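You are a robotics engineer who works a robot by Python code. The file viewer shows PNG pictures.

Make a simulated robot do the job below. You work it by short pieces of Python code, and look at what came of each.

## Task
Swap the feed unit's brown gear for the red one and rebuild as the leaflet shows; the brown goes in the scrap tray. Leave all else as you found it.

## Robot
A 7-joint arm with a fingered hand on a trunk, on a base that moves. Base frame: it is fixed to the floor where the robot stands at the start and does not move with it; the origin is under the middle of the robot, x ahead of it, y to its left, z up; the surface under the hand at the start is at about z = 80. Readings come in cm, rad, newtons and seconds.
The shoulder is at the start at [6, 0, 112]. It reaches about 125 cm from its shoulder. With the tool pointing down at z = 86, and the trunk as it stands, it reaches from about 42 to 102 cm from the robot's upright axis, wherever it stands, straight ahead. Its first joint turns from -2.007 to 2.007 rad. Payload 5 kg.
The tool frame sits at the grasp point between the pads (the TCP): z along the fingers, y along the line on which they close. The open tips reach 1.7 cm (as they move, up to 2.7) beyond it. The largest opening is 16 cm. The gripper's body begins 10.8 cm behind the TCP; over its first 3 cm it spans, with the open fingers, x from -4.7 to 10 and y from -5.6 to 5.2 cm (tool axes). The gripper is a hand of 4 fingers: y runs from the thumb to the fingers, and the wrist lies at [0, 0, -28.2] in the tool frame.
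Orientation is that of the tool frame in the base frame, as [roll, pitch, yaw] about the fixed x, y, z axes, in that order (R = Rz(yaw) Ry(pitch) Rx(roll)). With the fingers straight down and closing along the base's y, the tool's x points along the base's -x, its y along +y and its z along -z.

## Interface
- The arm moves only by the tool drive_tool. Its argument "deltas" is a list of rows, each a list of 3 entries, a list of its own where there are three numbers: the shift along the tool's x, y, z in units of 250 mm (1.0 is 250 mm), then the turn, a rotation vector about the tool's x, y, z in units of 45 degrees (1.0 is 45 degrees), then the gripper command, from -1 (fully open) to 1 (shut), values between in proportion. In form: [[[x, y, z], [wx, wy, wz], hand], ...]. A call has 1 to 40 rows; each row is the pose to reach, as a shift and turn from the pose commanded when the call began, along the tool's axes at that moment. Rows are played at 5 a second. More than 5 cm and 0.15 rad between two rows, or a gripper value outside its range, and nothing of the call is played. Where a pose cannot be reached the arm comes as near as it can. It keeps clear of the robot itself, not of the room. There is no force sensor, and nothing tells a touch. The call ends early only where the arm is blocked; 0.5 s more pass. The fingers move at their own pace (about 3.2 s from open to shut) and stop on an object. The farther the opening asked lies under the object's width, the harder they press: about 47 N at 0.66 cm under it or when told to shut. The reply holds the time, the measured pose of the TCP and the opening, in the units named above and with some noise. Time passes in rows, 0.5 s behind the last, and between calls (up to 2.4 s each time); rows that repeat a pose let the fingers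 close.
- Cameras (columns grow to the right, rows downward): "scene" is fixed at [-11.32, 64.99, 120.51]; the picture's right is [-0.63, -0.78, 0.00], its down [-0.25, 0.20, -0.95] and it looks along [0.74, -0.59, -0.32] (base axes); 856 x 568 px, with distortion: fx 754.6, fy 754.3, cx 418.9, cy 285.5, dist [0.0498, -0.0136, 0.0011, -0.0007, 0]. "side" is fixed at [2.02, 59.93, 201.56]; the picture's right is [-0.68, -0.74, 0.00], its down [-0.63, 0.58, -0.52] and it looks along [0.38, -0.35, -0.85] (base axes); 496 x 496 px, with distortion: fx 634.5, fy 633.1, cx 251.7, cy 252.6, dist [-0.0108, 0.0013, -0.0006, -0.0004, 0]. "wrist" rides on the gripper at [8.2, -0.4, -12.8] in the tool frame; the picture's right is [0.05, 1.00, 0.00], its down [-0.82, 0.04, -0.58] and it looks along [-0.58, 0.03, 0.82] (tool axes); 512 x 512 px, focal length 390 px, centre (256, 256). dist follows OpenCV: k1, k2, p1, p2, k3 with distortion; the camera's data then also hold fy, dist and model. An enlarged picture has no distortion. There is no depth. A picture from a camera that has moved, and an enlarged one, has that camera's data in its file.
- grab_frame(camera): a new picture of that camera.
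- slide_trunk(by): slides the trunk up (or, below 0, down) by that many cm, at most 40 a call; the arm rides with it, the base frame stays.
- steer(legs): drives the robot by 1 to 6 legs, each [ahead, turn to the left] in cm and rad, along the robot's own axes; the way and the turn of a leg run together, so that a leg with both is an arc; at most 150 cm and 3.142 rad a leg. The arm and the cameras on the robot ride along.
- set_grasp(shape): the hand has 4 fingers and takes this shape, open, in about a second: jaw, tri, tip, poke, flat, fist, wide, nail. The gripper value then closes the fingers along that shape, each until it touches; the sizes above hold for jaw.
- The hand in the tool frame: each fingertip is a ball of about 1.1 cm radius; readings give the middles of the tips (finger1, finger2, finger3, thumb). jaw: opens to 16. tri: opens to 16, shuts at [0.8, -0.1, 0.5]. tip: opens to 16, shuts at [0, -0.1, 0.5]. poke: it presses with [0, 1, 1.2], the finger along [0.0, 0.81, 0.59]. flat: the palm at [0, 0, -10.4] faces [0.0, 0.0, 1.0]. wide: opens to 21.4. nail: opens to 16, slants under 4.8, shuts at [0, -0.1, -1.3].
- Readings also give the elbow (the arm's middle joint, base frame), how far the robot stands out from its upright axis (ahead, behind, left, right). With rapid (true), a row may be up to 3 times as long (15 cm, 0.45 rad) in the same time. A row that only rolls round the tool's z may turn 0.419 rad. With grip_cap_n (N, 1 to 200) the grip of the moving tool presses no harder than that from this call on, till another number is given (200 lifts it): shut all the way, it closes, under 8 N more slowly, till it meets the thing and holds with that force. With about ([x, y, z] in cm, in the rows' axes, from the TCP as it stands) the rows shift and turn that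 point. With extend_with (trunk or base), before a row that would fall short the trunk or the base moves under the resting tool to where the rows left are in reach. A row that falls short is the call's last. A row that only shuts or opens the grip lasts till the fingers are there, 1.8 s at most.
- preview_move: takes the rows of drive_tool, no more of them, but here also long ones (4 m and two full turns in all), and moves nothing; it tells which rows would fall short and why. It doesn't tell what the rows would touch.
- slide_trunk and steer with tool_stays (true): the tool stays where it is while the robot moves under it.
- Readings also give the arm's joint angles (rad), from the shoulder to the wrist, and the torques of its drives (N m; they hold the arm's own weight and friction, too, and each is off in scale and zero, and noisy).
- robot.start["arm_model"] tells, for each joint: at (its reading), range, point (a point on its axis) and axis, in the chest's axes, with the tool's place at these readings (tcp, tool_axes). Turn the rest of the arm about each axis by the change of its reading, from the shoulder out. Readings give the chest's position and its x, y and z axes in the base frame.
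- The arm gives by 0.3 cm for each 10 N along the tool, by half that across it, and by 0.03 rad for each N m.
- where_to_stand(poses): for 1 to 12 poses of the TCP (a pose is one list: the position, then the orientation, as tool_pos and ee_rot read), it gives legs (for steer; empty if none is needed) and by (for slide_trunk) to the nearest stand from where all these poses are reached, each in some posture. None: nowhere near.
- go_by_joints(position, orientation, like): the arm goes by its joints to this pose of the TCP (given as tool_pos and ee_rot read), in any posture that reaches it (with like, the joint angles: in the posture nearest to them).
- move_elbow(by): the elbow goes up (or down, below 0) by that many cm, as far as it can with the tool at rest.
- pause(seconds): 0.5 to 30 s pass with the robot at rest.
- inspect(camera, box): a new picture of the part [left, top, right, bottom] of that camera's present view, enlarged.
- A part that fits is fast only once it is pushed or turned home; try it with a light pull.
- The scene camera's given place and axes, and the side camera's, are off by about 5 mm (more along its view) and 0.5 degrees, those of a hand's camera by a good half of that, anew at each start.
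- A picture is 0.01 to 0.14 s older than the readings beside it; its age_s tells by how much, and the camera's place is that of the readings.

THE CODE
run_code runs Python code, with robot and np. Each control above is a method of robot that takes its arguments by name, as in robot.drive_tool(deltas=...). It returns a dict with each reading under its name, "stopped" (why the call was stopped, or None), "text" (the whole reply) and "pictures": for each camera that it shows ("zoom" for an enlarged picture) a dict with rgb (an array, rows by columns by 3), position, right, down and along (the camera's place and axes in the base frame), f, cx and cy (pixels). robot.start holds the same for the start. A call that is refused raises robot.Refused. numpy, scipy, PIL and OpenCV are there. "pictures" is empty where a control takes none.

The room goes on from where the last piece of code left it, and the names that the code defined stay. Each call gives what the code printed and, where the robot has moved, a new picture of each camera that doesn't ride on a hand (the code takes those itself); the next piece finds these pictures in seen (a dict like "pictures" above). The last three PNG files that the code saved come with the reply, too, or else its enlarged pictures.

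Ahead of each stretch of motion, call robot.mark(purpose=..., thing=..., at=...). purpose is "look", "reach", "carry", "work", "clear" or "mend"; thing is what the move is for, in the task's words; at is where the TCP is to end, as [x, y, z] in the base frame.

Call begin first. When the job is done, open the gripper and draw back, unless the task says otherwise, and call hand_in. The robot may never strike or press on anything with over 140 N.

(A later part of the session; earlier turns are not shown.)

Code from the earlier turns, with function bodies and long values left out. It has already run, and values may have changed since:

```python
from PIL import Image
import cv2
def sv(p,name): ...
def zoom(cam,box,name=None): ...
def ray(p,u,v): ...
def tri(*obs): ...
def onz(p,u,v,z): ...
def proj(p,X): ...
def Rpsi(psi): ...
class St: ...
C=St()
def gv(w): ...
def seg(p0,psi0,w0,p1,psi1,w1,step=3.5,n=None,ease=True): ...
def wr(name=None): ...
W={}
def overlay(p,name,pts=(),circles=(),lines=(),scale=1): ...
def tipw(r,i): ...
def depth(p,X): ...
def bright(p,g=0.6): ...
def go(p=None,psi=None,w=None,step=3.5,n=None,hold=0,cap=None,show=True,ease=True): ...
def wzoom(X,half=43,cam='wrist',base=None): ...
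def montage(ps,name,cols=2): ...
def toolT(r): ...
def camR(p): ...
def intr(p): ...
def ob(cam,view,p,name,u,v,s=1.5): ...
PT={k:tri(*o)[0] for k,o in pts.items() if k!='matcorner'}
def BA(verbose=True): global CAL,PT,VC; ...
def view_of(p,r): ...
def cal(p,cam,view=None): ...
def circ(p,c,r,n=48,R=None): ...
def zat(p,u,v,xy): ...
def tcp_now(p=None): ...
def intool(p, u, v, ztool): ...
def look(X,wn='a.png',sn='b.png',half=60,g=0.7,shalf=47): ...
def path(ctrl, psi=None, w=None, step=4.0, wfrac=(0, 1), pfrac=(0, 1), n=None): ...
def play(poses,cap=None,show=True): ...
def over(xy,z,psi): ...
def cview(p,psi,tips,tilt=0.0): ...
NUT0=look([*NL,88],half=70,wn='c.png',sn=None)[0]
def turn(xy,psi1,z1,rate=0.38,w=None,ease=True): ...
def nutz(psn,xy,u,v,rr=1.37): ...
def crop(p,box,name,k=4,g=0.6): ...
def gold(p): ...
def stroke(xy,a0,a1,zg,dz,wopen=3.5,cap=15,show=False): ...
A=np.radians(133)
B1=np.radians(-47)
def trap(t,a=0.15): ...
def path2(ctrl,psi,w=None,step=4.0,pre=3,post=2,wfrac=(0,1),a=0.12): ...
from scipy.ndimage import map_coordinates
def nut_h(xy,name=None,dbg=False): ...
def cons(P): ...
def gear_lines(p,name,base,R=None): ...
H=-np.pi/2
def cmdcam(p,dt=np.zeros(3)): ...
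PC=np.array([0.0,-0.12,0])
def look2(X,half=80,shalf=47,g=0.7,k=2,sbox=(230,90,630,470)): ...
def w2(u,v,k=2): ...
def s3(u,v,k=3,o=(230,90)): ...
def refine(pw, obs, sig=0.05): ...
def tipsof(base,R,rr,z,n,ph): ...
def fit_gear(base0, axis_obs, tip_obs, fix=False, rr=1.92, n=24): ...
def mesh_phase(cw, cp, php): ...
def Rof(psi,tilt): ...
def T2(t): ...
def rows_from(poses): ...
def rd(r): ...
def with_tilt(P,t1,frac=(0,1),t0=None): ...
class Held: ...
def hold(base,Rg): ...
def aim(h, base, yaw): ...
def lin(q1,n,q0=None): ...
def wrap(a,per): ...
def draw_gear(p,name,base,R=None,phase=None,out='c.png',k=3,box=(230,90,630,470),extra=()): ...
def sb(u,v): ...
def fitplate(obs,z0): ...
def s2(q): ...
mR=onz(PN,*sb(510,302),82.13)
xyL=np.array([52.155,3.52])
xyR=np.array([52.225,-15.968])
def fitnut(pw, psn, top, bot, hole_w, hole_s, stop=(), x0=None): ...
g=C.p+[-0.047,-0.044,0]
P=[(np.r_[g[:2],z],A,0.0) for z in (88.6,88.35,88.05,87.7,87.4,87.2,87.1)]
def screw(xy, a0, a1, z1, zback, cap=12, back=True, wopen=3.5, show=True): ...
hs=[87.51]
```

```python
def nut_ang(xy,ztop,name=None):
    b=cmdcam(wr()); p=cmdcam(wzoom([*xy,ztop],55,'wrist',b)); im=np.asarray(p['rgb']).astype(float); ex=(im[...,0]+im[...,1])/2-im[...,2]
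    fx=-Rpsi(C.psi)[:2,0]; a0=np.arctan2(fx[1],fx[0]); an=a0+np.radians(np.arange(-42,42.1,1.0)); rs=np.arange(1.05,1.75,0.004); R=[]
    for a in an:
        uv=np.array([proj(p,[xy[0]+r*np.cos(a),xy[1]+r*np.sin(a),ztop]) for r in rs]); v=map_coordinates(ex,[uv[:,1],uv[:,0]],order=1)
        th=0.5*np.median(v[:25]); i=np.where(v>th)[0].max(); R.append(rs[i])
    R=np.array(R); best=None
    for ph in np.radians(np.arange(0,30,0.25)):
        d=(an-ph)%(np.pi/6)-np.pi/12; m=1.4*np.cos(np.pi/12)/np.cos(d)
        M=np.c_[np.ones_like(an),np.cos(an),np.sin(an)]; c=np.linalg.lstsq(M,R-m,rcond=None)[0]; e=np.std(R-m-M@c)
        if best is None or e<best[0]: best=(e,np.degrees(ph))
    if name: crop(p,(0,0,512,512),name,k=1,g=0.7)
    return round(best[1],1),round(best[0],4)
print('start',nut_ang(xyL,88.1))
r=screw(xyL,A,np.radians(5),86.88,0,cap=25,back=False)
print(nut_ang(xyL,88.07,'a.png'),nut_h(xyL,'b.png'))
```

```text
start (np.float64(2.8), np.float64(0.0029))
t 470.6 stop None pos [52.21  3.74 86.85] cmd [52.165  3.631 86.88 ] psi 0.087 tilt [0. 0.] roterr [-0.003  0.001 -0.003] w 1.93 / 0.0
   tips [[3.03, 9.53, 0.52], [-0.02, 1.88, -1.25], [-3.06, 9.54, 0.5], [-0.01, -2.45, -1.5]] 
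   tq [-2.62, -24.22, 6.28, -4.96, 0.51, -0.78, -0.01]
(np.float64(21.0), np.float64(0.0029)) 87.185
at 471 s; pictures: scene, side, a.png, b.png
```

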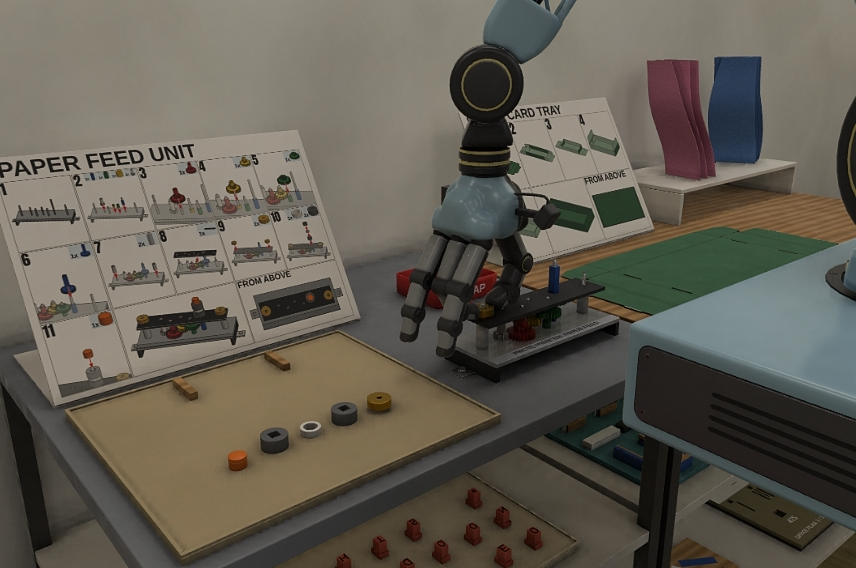

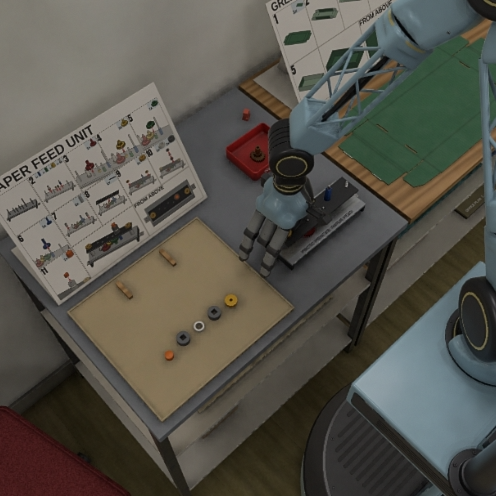

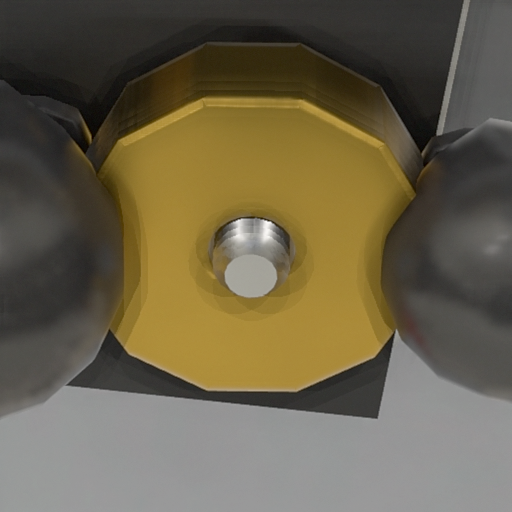

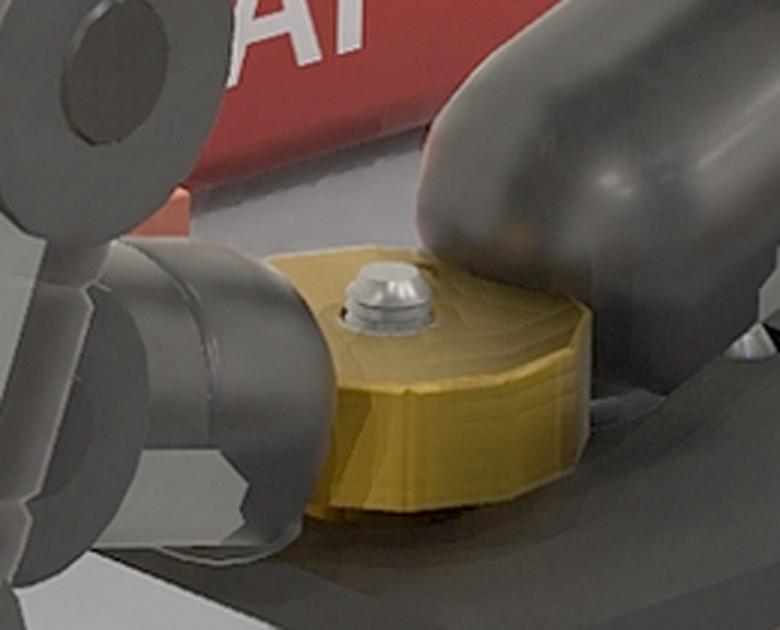

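```python
def snug(xy,ang0,lim,step=23,cap=25,z=86.87,tq=None,stop=5):
    rel0=ang0-np.degrees(C.psi); out=[]
    while np.degrees(C.psi)-step>=lim-1e-6:
        ps=C.psi-np.radians(step)
        p=over(xy,z,ps)
        r=play([(over(xy,z,(C.psi+ps)/2),(C.psi+ps)/2,0.0),(p,ps,0.0)],cap=cap,show=False)
        a,e=nut_ang(xy,88.06); slip=(a-np.degrees(C.psi)-rel0+5)%30-5
        print(round(np.degrees(C.psi)),'ang',a,e,'slip',round(slip,1),'tq7',r['joint torques'][-1],'h',nut_h(xy),'w',r['grip_width'],'rot',np.round(r['ee_rot'],3))
        if slip>stop or abs(r['joint torques'][-1])>0.25: break
snug(xyL,21.0,-133,step=20)
nut_ang(xyL,88.06,'a.png'); nut_h(xyL,'b.png')
```

```text
-15 ang 1.2 0.0037 slip 0.2 tq7 0.05 h 87.17 w 1.88 rot [-3.137 -0.002  2.876]
-35 ang 12.2 0.0042 slip 1.2 tq7 0.17 h 87.17 w 1.88 rot [-3.139 -0.002  2.534]
-55 ang 23.2 0.0046 slip 2.2 tq7 0.17 h 87.165 w 1.88 rot [-3.139 -0.004  2.188]
-75 ang 5.5 0.0069 slip 4.5 tq7 0.45 h 87.165 w 1.88 rot [-3.134  0.     1.84 ]
at 474 s; pictures: scene, side, a.png, b.png
```

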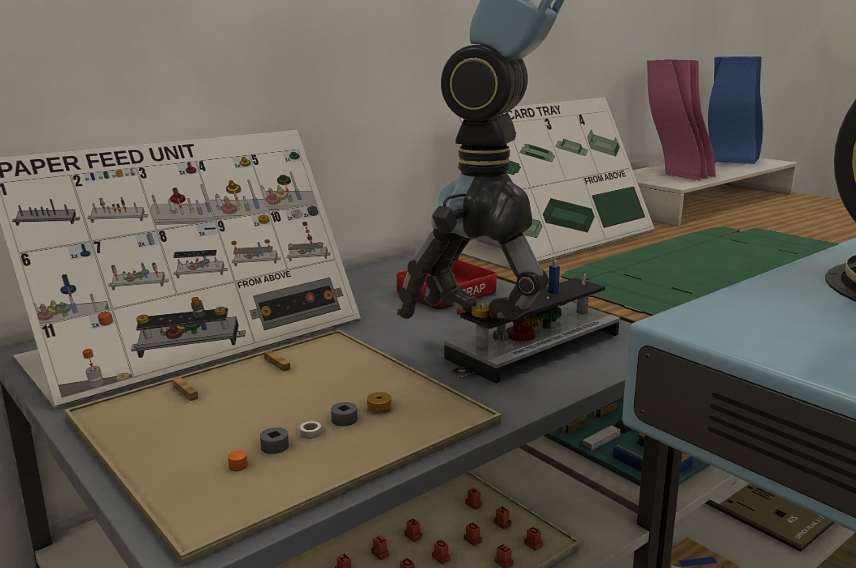

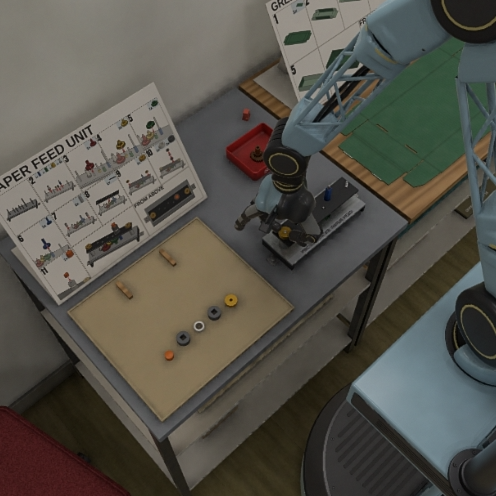

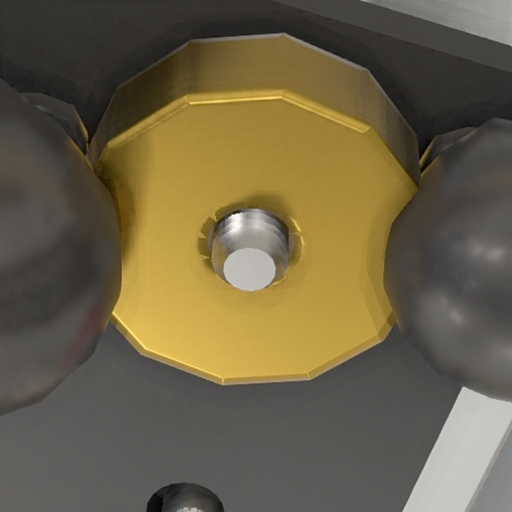

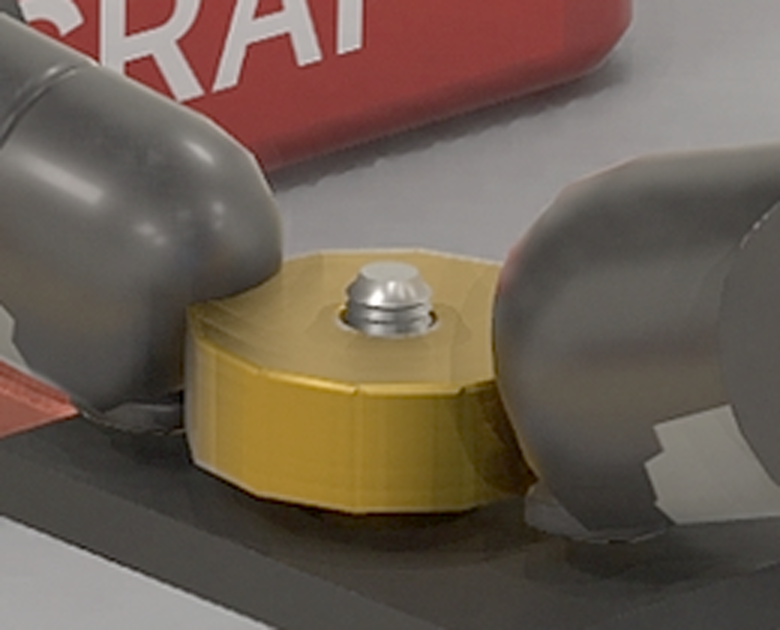

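```python
snug(xyL,5.5,-91,step=15,cap=28)
nut_ang(xyL,88.06,'a.png')
```

```text
-90 ang 26.5 0.0139 slip 6.0 tq7 0.26 h 87.16 w 1.92 rot [-3.14  -0.001  1.578]
at 474 s; pictures: scene, side, a.png
```

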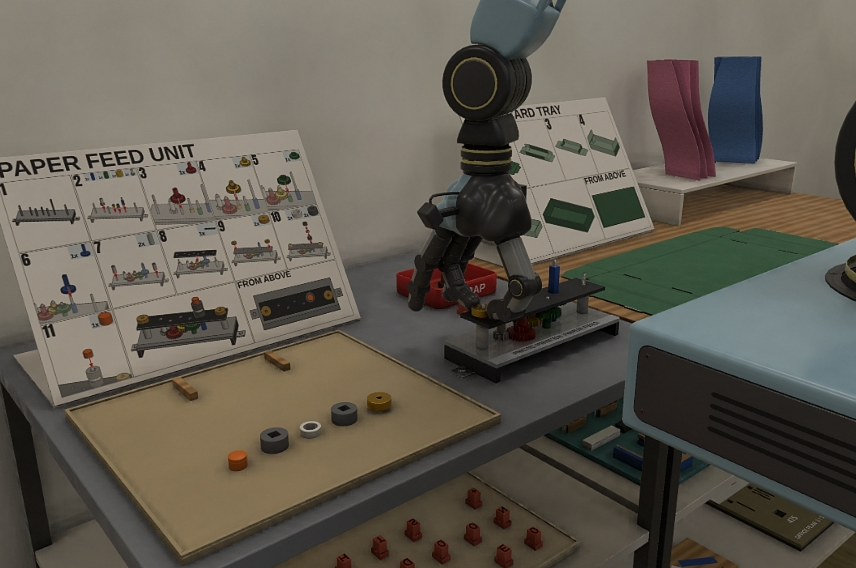

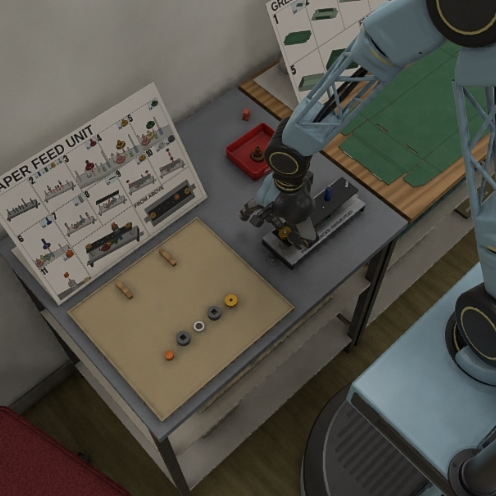

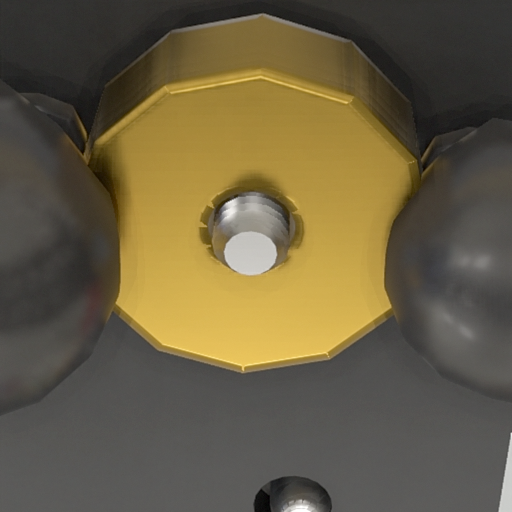

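```python
def walk(o,path,d=0):
    if isinstance(o,dict):
        if 'rgb' in o: yield path,o
        elif d<3:
            for k,v in list(o.items()): yield from walk(v,path+[k],d+1)
    elif isinstance(o,(list,tuple)) and d<3 and len(o)<30:
        for k,v in enumerate(o): yield from walk(v,path+[k],d+1)
found=[]
for k,v in list(globals().items()):
    if k.startswith('_') or k in('found',): continue
    for pth,p in walk(v,[k]):
        im=np.asarray(p['rgb']); res=[]
        for xy in (xyL,xyR):
            d=np.array([*xy,88.06])-np.array(p['position']); z=d@np.array(p['along'])
            u,v_=proj(p,[*xy,88.06]); 
            ok=z>0 and 20<u<im.shape[1]-20 and 20<v_<im.shape[0]-20
            res.append(round(p['f']/z) if ok else None)
        if any(r and r>25 for r in res): found.append((pth,p)); print(pth,np.round(p['position'],1),res)
```

```text
['Z', 's1'] [-11.3  65.  120.5] [46, 41]
['Z', 's2'] [-11.3  65.  120.5] [None, 41]
['Z', 't1'] [  2.   59.9 201.6] [29, None]
['Z', 't2'] [  2.   59.9 201.6] [None, 27]
['Z', 'f2'] [-11.3  65.  120.5] [None, 41]
['Z', 'g1'] [-11.4  64.9 120.9] [49, 43]
['Z', 'g2'] [  2.   59.9 201.7] [28, 27]
['Z', 'r1'] [-11.4  64.8 120.9] [49, None]
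['Z', 'r2'] [-11.4  64.8 120.9] [49, 43]
['Z', 'r3'] [-11.4  64.8 120.9] [49, 43]
['pts', 'nutL', 0, 0] [-11.3  65.  120.5] [46, 41]
['pts', 'nutL', 1, 0] [  2.   59.9 201.6] [29, None]
['pts', 'white', 0, 0] [-11.3  65.  120.5] [46, 41]
['pts', 'white', 1, 0] [  2.   59.9 201.6] [29, None]
['pts', 'brown', 0, 0] [-11.3  65.  120.5] [46, 41]
['pts', 'brown', 1, 0] [  2.   59.9 201.6] [29, None]
['pts', 'yellow', 0, 0] [-11.3  65.  120.5] [46, 41]
['pts', 'yellow', 1, 0] [  2.   59.9 201.6] [29, None]
['pts', 'green', 0, 0] [-11.3  65.  120.5] [46, 41]
['pts', 'green', 1, 0] [  2.   59.9 201.6] [29, None]
['pts', 'nutR', 0, 0] [-11.3  65.  120.5] [None, 41]
['pts', 'nutR', 1, 0] [  2.   59.9 201.6] [None, 27]
['pts', 'cap', 0, 0] [-11.3  65.  120.5] [None, 41]
['pts', 'cap', 1, 0] [  2.   59.9 201.6] [None, 27]
['pts', 'plateNL', 0, 0] [-11.3  65.  120.5] [46, 41]
['pts', 'plateNL', 1, 0] [  2.   59.9 201.6] [29, None]
['pts', 'plateFL', 0, 0] [-11.3  65.  120.5] [46, 41]
['pts', 'plateFL', 1, 0] [  2.   59.9 201.6] [29, None]
['pts', 'plateNR', 0, 0] [-11.3  65.  120.5] [None, 41]
['pts', 'plateNR', 1, 0] [  2.   59.9 201.6] [None, 27]
['pts', 'baseNL', 0, 0] [-11.3  65.  120.5] [46, 41]
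['pts', 'baseNL', 1, 0] [  2.   59.9 201.6] [29, None]
['pts', 'baseFL', 0, 0] [-11.3  65.  120.5] [46, 41]
['pts', 'baseFL', 1, 0] [  2.   59.9 201.6] [29, None]
['pts', 'baseNR', 0, 0] [-11.3  65.  120.5] [None, 41]
['pts', 'baseNR', 1, 0] [  2.   59.9 201.6] [None, 27]
['W', 'h0a'] [ 52.5  -2.1 112.7] [None, 51]
['W', 'h1a'] [ 52.4  -2.  106.8] [None, 43]
['W', 'h1n'] [ 52.4  -2.  106.8] [None, 99]
['W', 'v5n'] [ 57.4   9.2 102.1] [90, None]
['p'] [-11.4  64.8 120.9] [None, 43]
['im'] [-11.4  64.9 120.9] [49, 43]
['pw'] [57.6 -2.2 99.8] [101, None]
['psn'] [-11.4  64.8 120.9] [49, None]
['CAPW'] [ 52.5  -2.4 105.4] [None, 76]
['CAPS'] [-11.4  64.8 120.8] [None, 43]
['REF', 'rol2_up'] [ 52.6  -2.5 105.1] [None, 58]
['REF', 'rol1_up'] [ 52.5  -2.5 105.2] [None, 42]
['REF', 'plate', 1] [-11.4  64.9 120.9] [38, 34]
['REF', 'plate_up', 1] [-11.4  64.9 120.9] [38, 34]
['REF', 'blue0', 1] [-11.4  64.8 120.9] [42, 37]
['REF', 'blue', 1] [-11.4  64.8 120.9] [42, 37]
['REF', 'blue_up', 0] [ 52.6  -2.5 106.6] [None, 36]
['REF', 'blue_up', 1] [-11.4  64.8 120.9] [None, 37]
['REF', 'green0', 1] [-11.4  64.8 120.9] [42, 37]
['REF', 'green', 1] [-11.4  64.8 120.9] [49, 43]
['REF', 'green_up', 1] [-11.4  64.8 120.9] [49, 43]
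['REF', 'yellow', 1] [-11.5  64.8 120.9] [49, 43]
['REF', 'yellow_up', 1] [-11.5  64.8 120.9] [49, 43]
['REF', 'brown0', 1] [-11.5  64.8 120.9] [49, None]
['REF', 'brown_up', 1] [-11.5  64.8 120.9] [49, 43]
['NUT0'] [57.6  9.2 99.6] [102, None]
['PLATE0', 'psn'] [-11.4  64.9 120.9] [38, 34]
['T1'] [-11.5  64.8 120.9] [57, None]
['r0'] [-11.4  64.8 120.9] [42, 37]
['PSL'] [-11.4  64.8 120.9] [49, None]
['PSR'] [-11.4  64.8 120.9] [None, 43]
['os_', 0, 0] [-11.4  64.8 120.9] [49, None]
['os_', 1, 0] [-11.4  64.8 120.9] [49, None]
['os_', 2, 0] [-11.4  64.8 120.9] [49, None]
['os_', 3, 0] [-11.4  64.8 120.9] [49, None]
['os_', 4, 0] [-11.4  64.8 120.9] [49, None]
['os_', 5, 0] [-11.4  64.8 120.9] [49, None]
['os_', 6, 0] [-11.4  64.8 120.9] [None, 43]
['os_', 7, 0] [-11.4  64.8 120.9] [None, 43]
at 474 s; pictures: none, as the robot has not moved
```

```python
def rect(p,xy,z,h=1.8,n=500):
    g=np.linspace(-h,h,n); X,Y=np.meshgrid(g,g[::-1]); D=np.stack([X+xy[0],Y+xy[1],np.full_like(X,z)],-1)-np.array(p['position'])
    zz=D@np.array(p['along']); u=p['cx']+p['f']*(D@np.array(p['right']))/zz; v=p['cy']+p['f']*(D@np.array(p['down']))/zz
    return cv2.remap(np.asarray(bright(p,0.7)['rgb']).astype(np.uint8),u.astype(np.float32),v.astype(np.float32),cv2.INTER_CUBIC)
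now=cmdcam(wzoom([*xyL,88.06],55,'wrist',cmdcam(wr())))
ims=[rect(NUT0,xyL,88.06),rect(now,xyL,88.06),rect(W['h1n'],xyR,88.06)]
Image.fromarray(np.hstack(ims)).save('a.png')
```

```text
at 474 s; pictures: a.png
```

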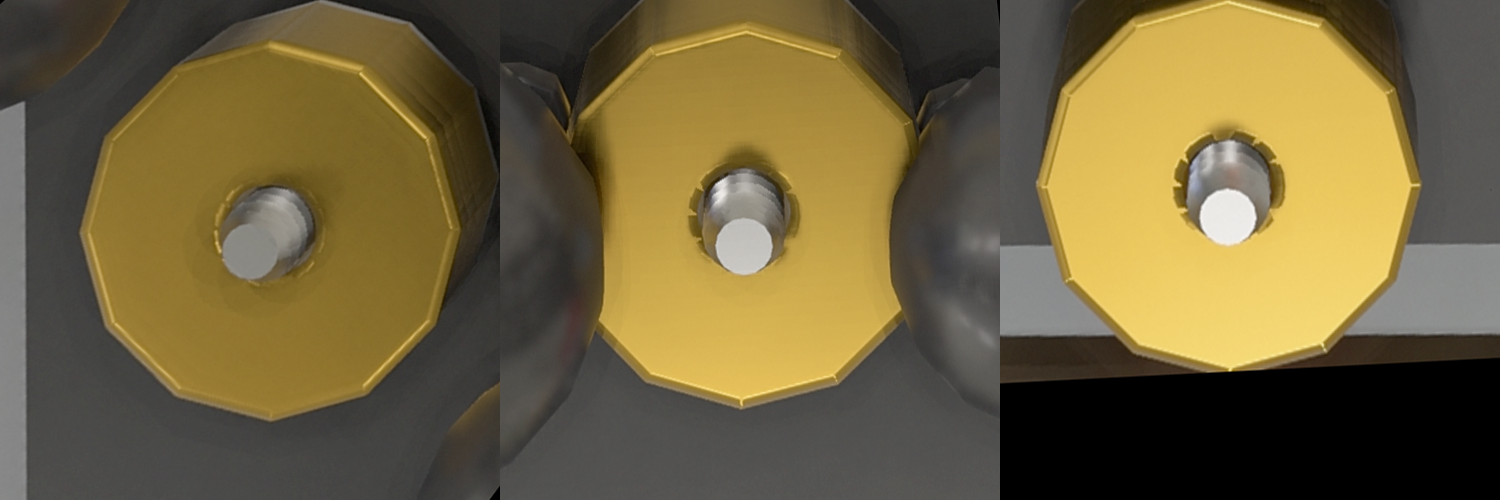

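```python
robot.mark(purpose='clear',thing='left nut',at=[52.2,4.5,90.5])
play([(C.p.copy(),C.psi,3.8)],cap=10,show=False)
def overT(X,psi,tilt,zt=-1.3):
    # TCP that puts the pinch centre (at ball height) over X[:2], TCP height X[2]
    o=Rof(psi,tilt)@np.array([PC[0],PC[1],zt]); return np.array([X[0]-o[0],X[1]-o[1],X[2]])
tl=np.array([0.045,0.0]); gp=overT([mR[0],mR[1],80.78],H,tl); print(gp)
robot.mark(purpose='reach',thing='right nut',at=gp.tolist())
P=path([C.p+[0,0,4.5],[51.2,12,91.5],gp+[0,0,6.0],gp],H,3.8,step=3.2)
P=with_tilt(P,tl,(0.2,0.8)); print(len(P),[np.round(q[0],1).tolist() for q in P])
play(P,cap=10)
pw,psn=look2([*mR[:2],81.7],half=70)
```

```text
[50.358 21.07  80.78 ]
13 [[52.3, 3.5, 87.3], [52.3, 3.5, 88.6], [52.2, 4.1, 90.4], [51.9, 6.3, 91.3], [51.6, 9.1, 91.4], [51.2, 12.1, 90.9], [50.9, 15.0, 89.9], [50.7, 17.7, 88.5], [50.5, 19.9, 86.7], [50.4, 20.9, 84.5], [50.4, 21.1, 82.5], [50.4, 21.1, 81.2], [50.4, 21.1, 80.8]]
t 479.4 stop None pos [50.28 21.15 80.95] cmd [50.358 21.07  80.78 ] psi -1.571 tilt [0.045 0.   ] roterr [-0.     0.005  0.   ] w 3.83 / 3.8
   tips [[2.89, 12.42, -1.43], [0.02, 3.01, -1.24], [-3.01, 12.21, -1.19], [-0.05, -3.25, -1.43]] 
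   tq [-1.61, -30.47, 0.95, -5.88, -0.07, -0.36, 0.06]
at 479 s; pictures: scene, side, a.png, b.png
```

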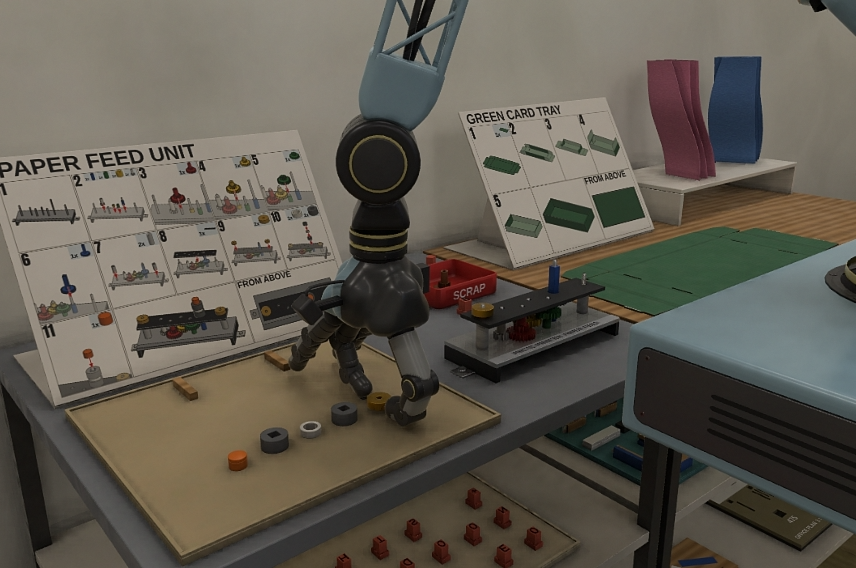

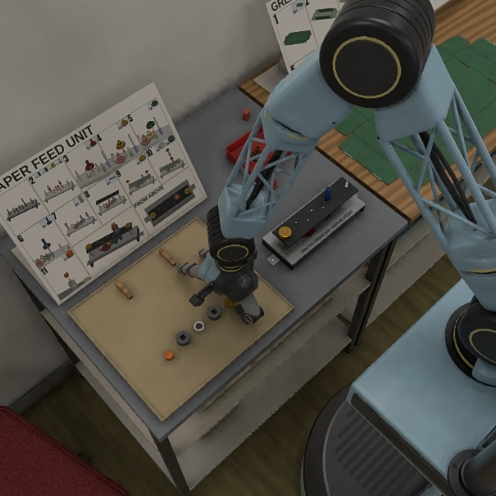

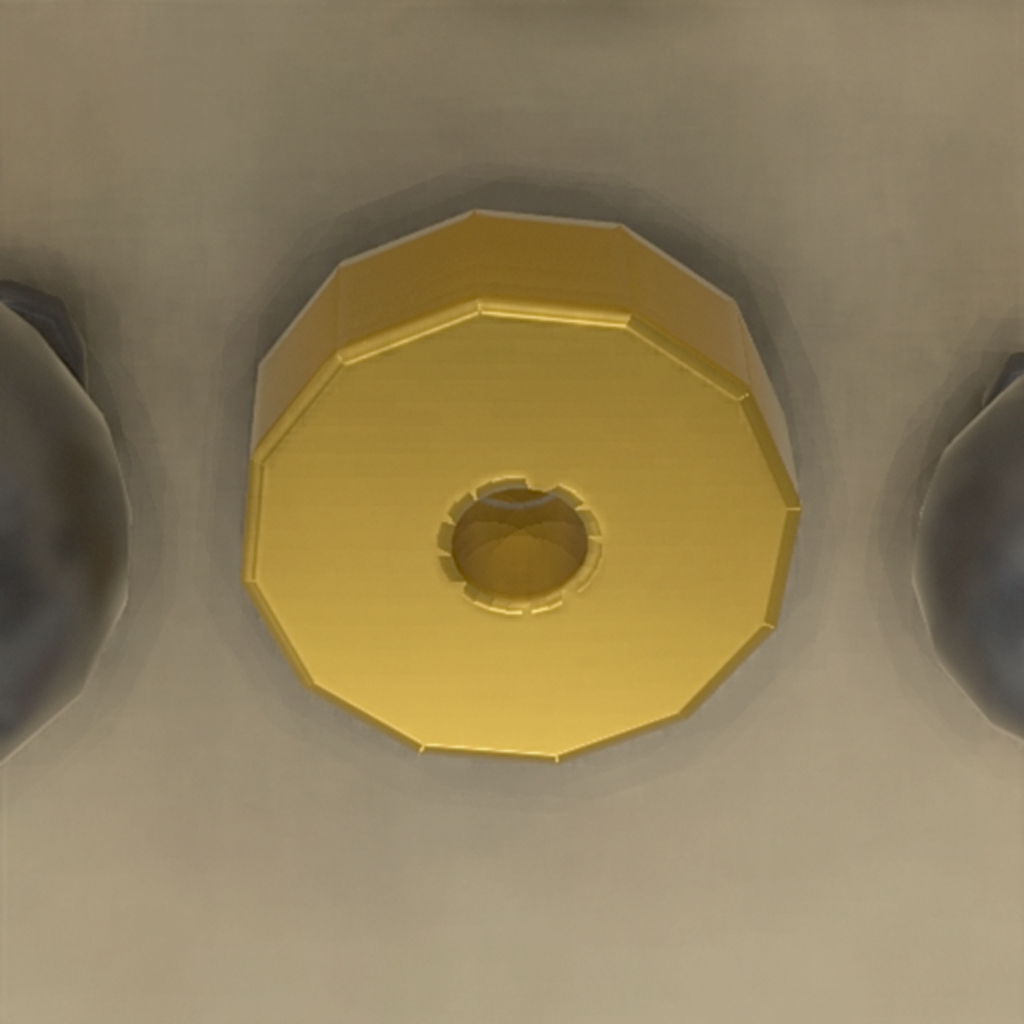

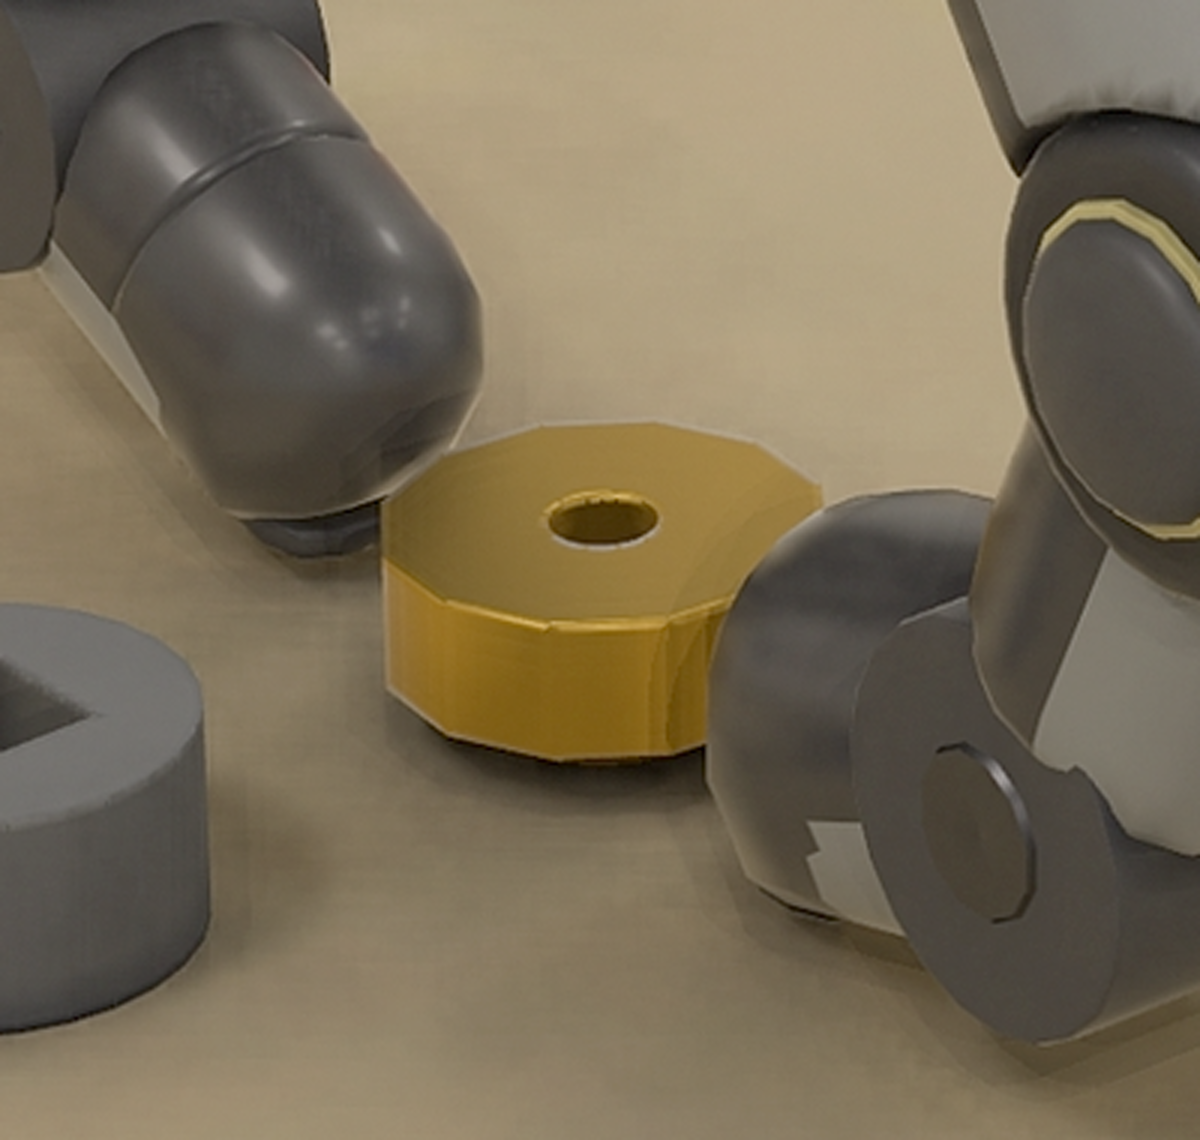

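```python
X,e=tri((pw,*w2(520,543)),(psn,*s3(603,520))); print(X,e, Rof(C.psi,C.tilt).T@(X-C.p))
g=C.p.copy(); hp=overT([*xyR,88.72],B1,tl)
robot.mark(purpose='carry',thing='right nut',at=(hp-[0,0,1.6]).tolist())
P=[(g,H,0.0,tl),(g+[0,0,0.8],H,0.0,tl),(g+[0,0,1.9],H,0.0,tl)]
keep=C.p.copy(); C.p=P[-1][0].copy(); C.w=0.0
Q=path([g+[0,0,8],[51,8,94.2],[hp[0],-11,94.4],hp+[0,0,5.0],hp],B1,0.0,step=3.6,pfrac=(0.15,0.75)); C.p=keep; C.w=3.8
Q=[(*q,tl) for q in Q]
# keep rising without a dwell
Q[0]=(g+[0,0,3.2],*Q[0][1:]); Q[1]=(np.r_[Q[1][0][:2],max(Q[1][0][2],g[2]+4.7)],*Q[1][1:]); Q[2]=(np.r_[Q[2][0][:2],max(Q[2][0][2],g[2]+6.2)],*Q[2][1:])
print([np.round(q[0],1).tolist() for q in Q])
play(P+Q,cap=10)
pw,psn=look2([*xyR,89.3],half=70)
```

```text
[50.22  21.114 82.093] [0.049, 0.049] [ 0.044 -0.079 -1.318]
[[50.4, 21.1, 84.0], [50.4, 21.1, 85.5], [50.4, 21.0, 87.0], [50.4, 20.4, 87.5], [50.5, 18.7, 89.2], [50.6, 16.3, 90.7], [50.7, 13.5, 91.9], [50.9, 10.3, 92.9], [51.1, 6.9, 93.6], [51.3, 3.5, 94.1], [51.6, -0.1, 94.3], [51.8, -3.5, 94.3], [52.0, -6.8, 94.3], [52.2, -9.9, 94.3], [52.4, -12.7, 94.1], [52.4, -15.0, 93.4], [52.4, -15.8, 91.6], [52.4, -15.9, 90.0], [52.4, -15.9, 89.1], [52.4, -15.9, 88.7]]
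t 485.1 stop None pos [ 52.38 -15.65  88.78] cmd [ 52.362 -15.868  88.72 ] psi -0.820 tilt [0.045 0.   ] roterr [-0.001 -0.002  0.004] w 2.01 / 0.0
   tips [[2.96, 9.52, 0.54], [0.03, 1.92, -1.15], [-2.98, 10.27, 0.2], [-0.1, -2.49, -1.43]] 
   tq [-1.15, -27.92, 3.98, -7.78, 0.09, -0.35, -0.08]
at 485 s; pictures: scene, side, a.png, b.png
```

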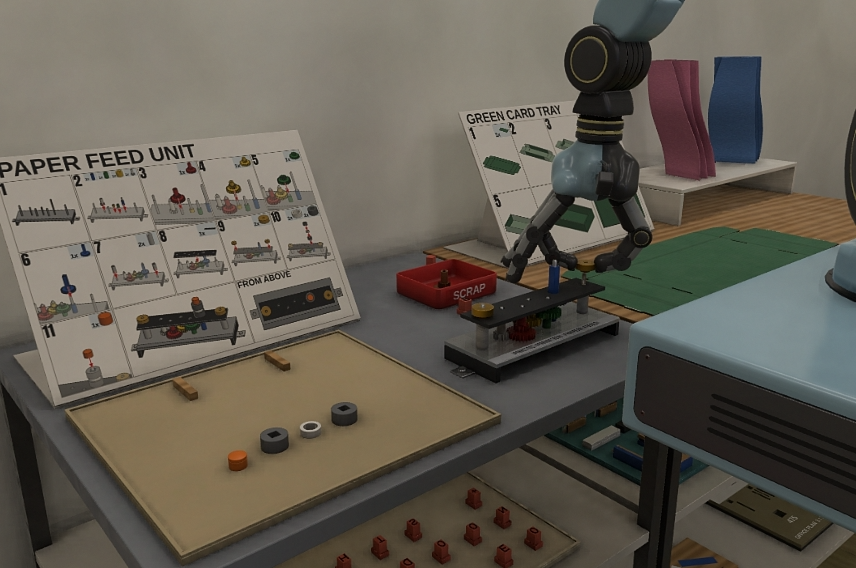

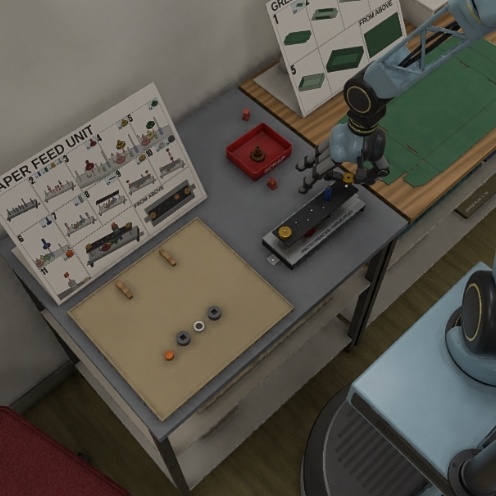

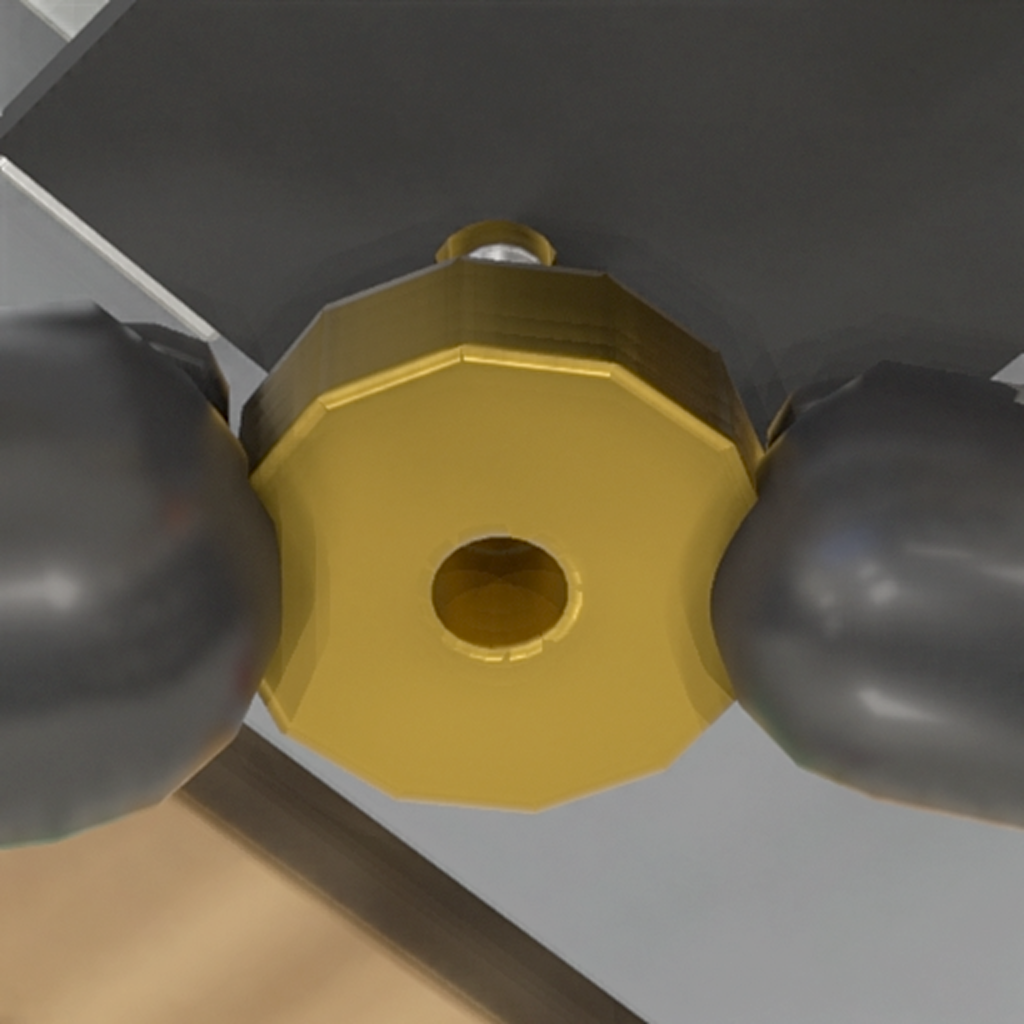

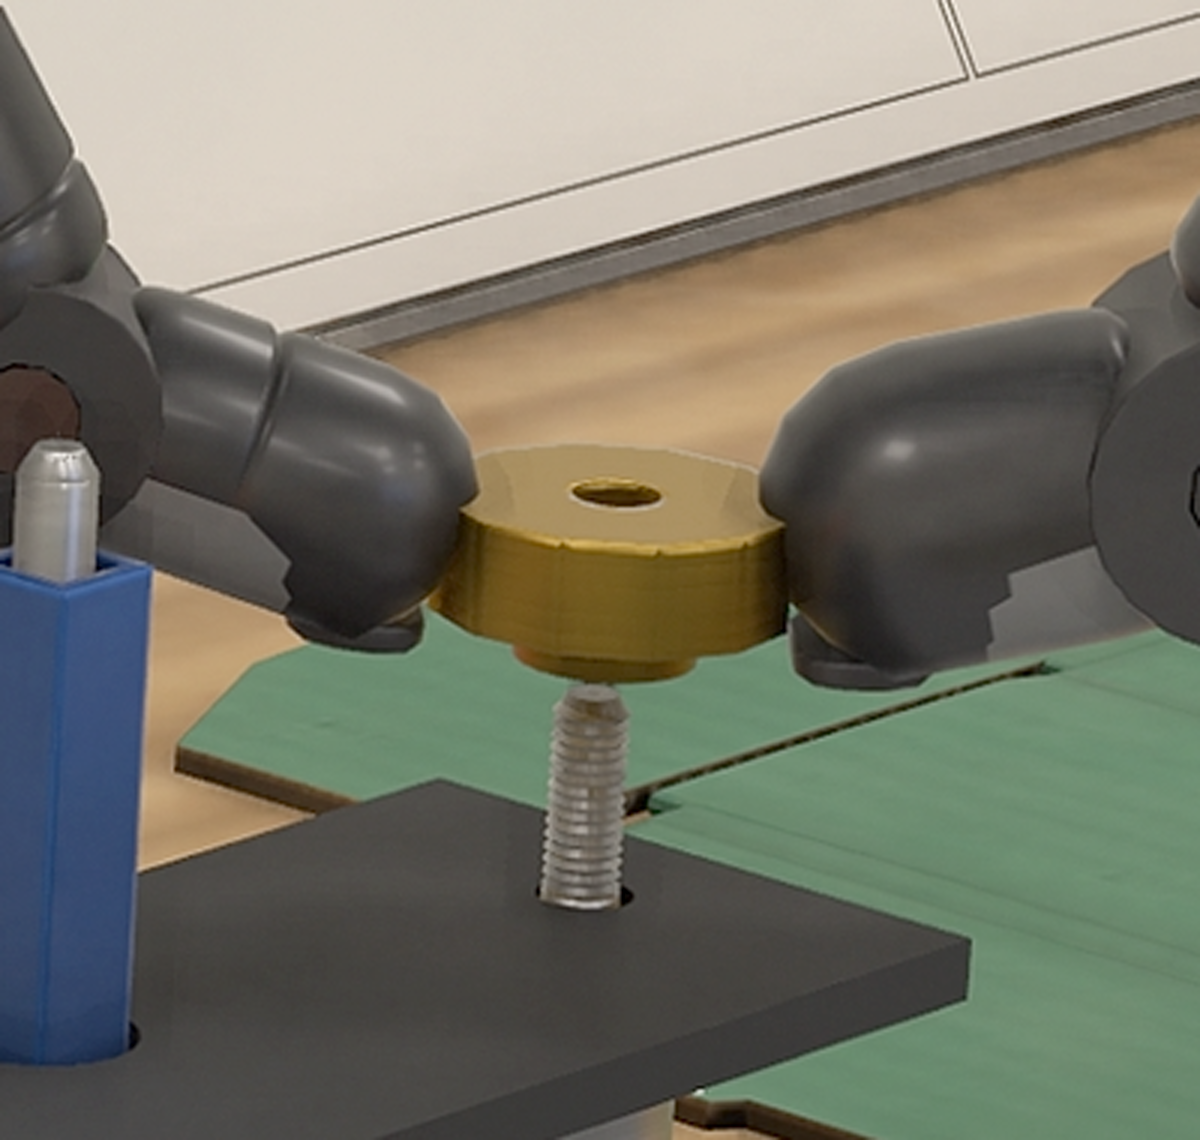

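```python
base,Rn=fitnut(pw,psn,[(463,354),(611,368),(731,446),(667,767),(537,809),(400,795),(290,727),(252,480),(324,404)],[(458,259),(604,272),(719,352),(244,410),(326,306)],(500,591),(616,492),[(561,546),(661,552),(748,541)])
print('stud base px',(proj(pw,[*xyR,86.73])+0.5)*2-0.5,' scene stud top',(proj(psn,[*xyR,88.34])-[230,90]+0.5)*3-0.5,'stud base',(proj(psn,[*xyR,86.73])-[230,90]+0.5)*3-0.5,'base',(proj(psn,base)-[230,90]+0.5)*3-0.5)
overlay(bright(pw,0.7),'a.png',scale=2,lines=[circ(pw,[*xyR,86.73],0.3),circ(pw,[*xyR,86.73],0.37),[proj(pw,PT['plateNR']),proj(pw,PT['plateNR']+[2,0.012,0])],[proj(pw,PT['plateNR']),proj(pw,PT['plateNR']+[0,2,0])]])
```

```text
top [ 52.198 -16.054  89.963] tilt [-0.003 -0.015] r,h [1.369 0.892] rms 2.34 base [ 52.217 -16.058  88.623]
stud base px [505.245 274.757]  scene stud top [594.096 695.558] stud base [581.152 893.695] base [604.723 658.417]
at 485 s; pictures: a.png
```

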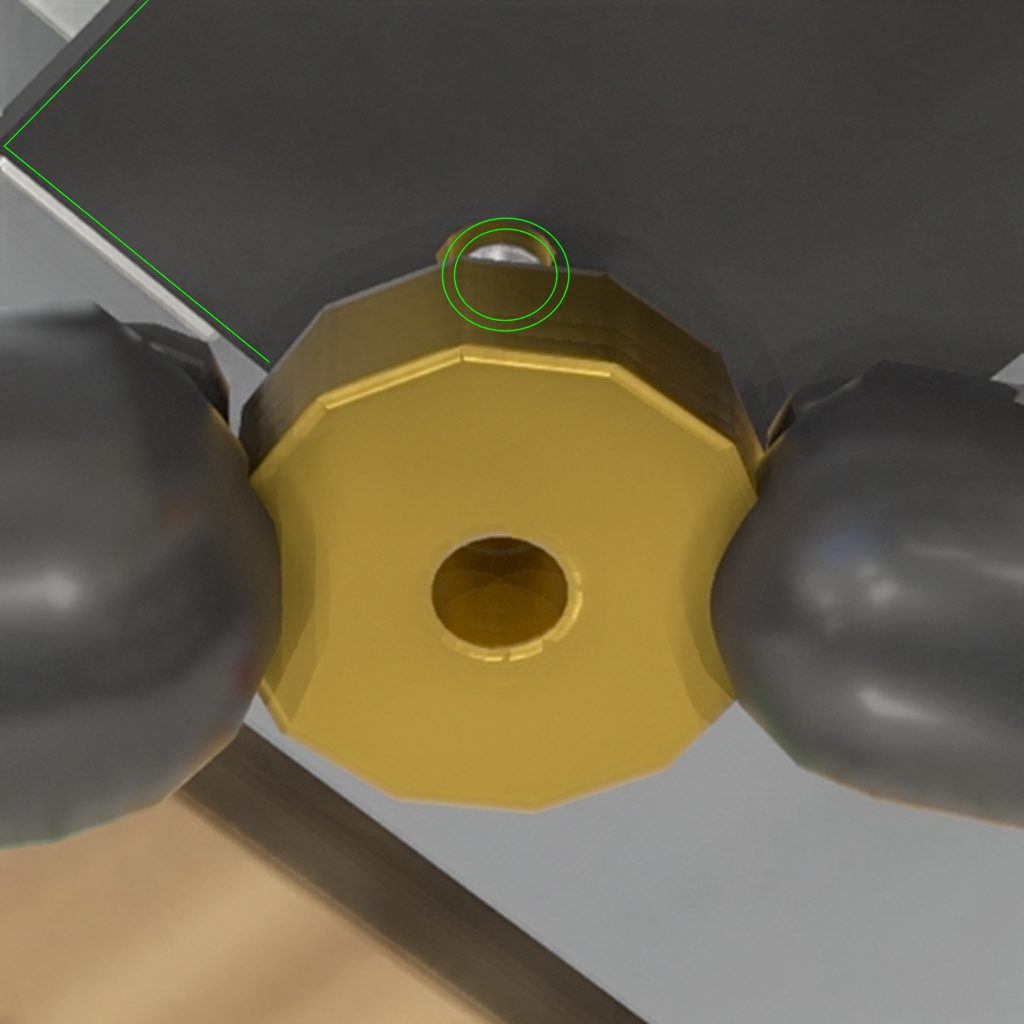

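```python
g=C.p+[0.024,0.07,0]
P=[(np.r_[g[:2],z],B1,0.0,tl) for z in (88.62,88.38,88.08,87.75,87.45,87.25,87.13)]
play(P,cap=10)
pw,psn=look2([*xyR,87.9],half=70); print(nut_h(xyR,dbg=True))
```

```text
t 486.9 stop None pos [ 52.31 -15.62  87.09] cmd [ 52.386 -15.798  87.13 ] psi -0.820 tilt [0.045 0.   ] roterr [-0.001 -0.002  0.004] w 2.01 / 0.0
   tips [[2.96, 9.52, 0.54], [0.03, 1.92, -1.15], [-2.98, 10.27, 0.2], [-0.1, -2.49, -1.43]] 
   tq [-2.37, -28.94, 4.24, -6.58, -0.12, -0.15, -0.01]
[87.57  87.55  87.565 87.57  87.565 87.58  87.565 87.555 87.56 ]
87.565
at 487 s; pictures: scene, side, a.png, b.png
```

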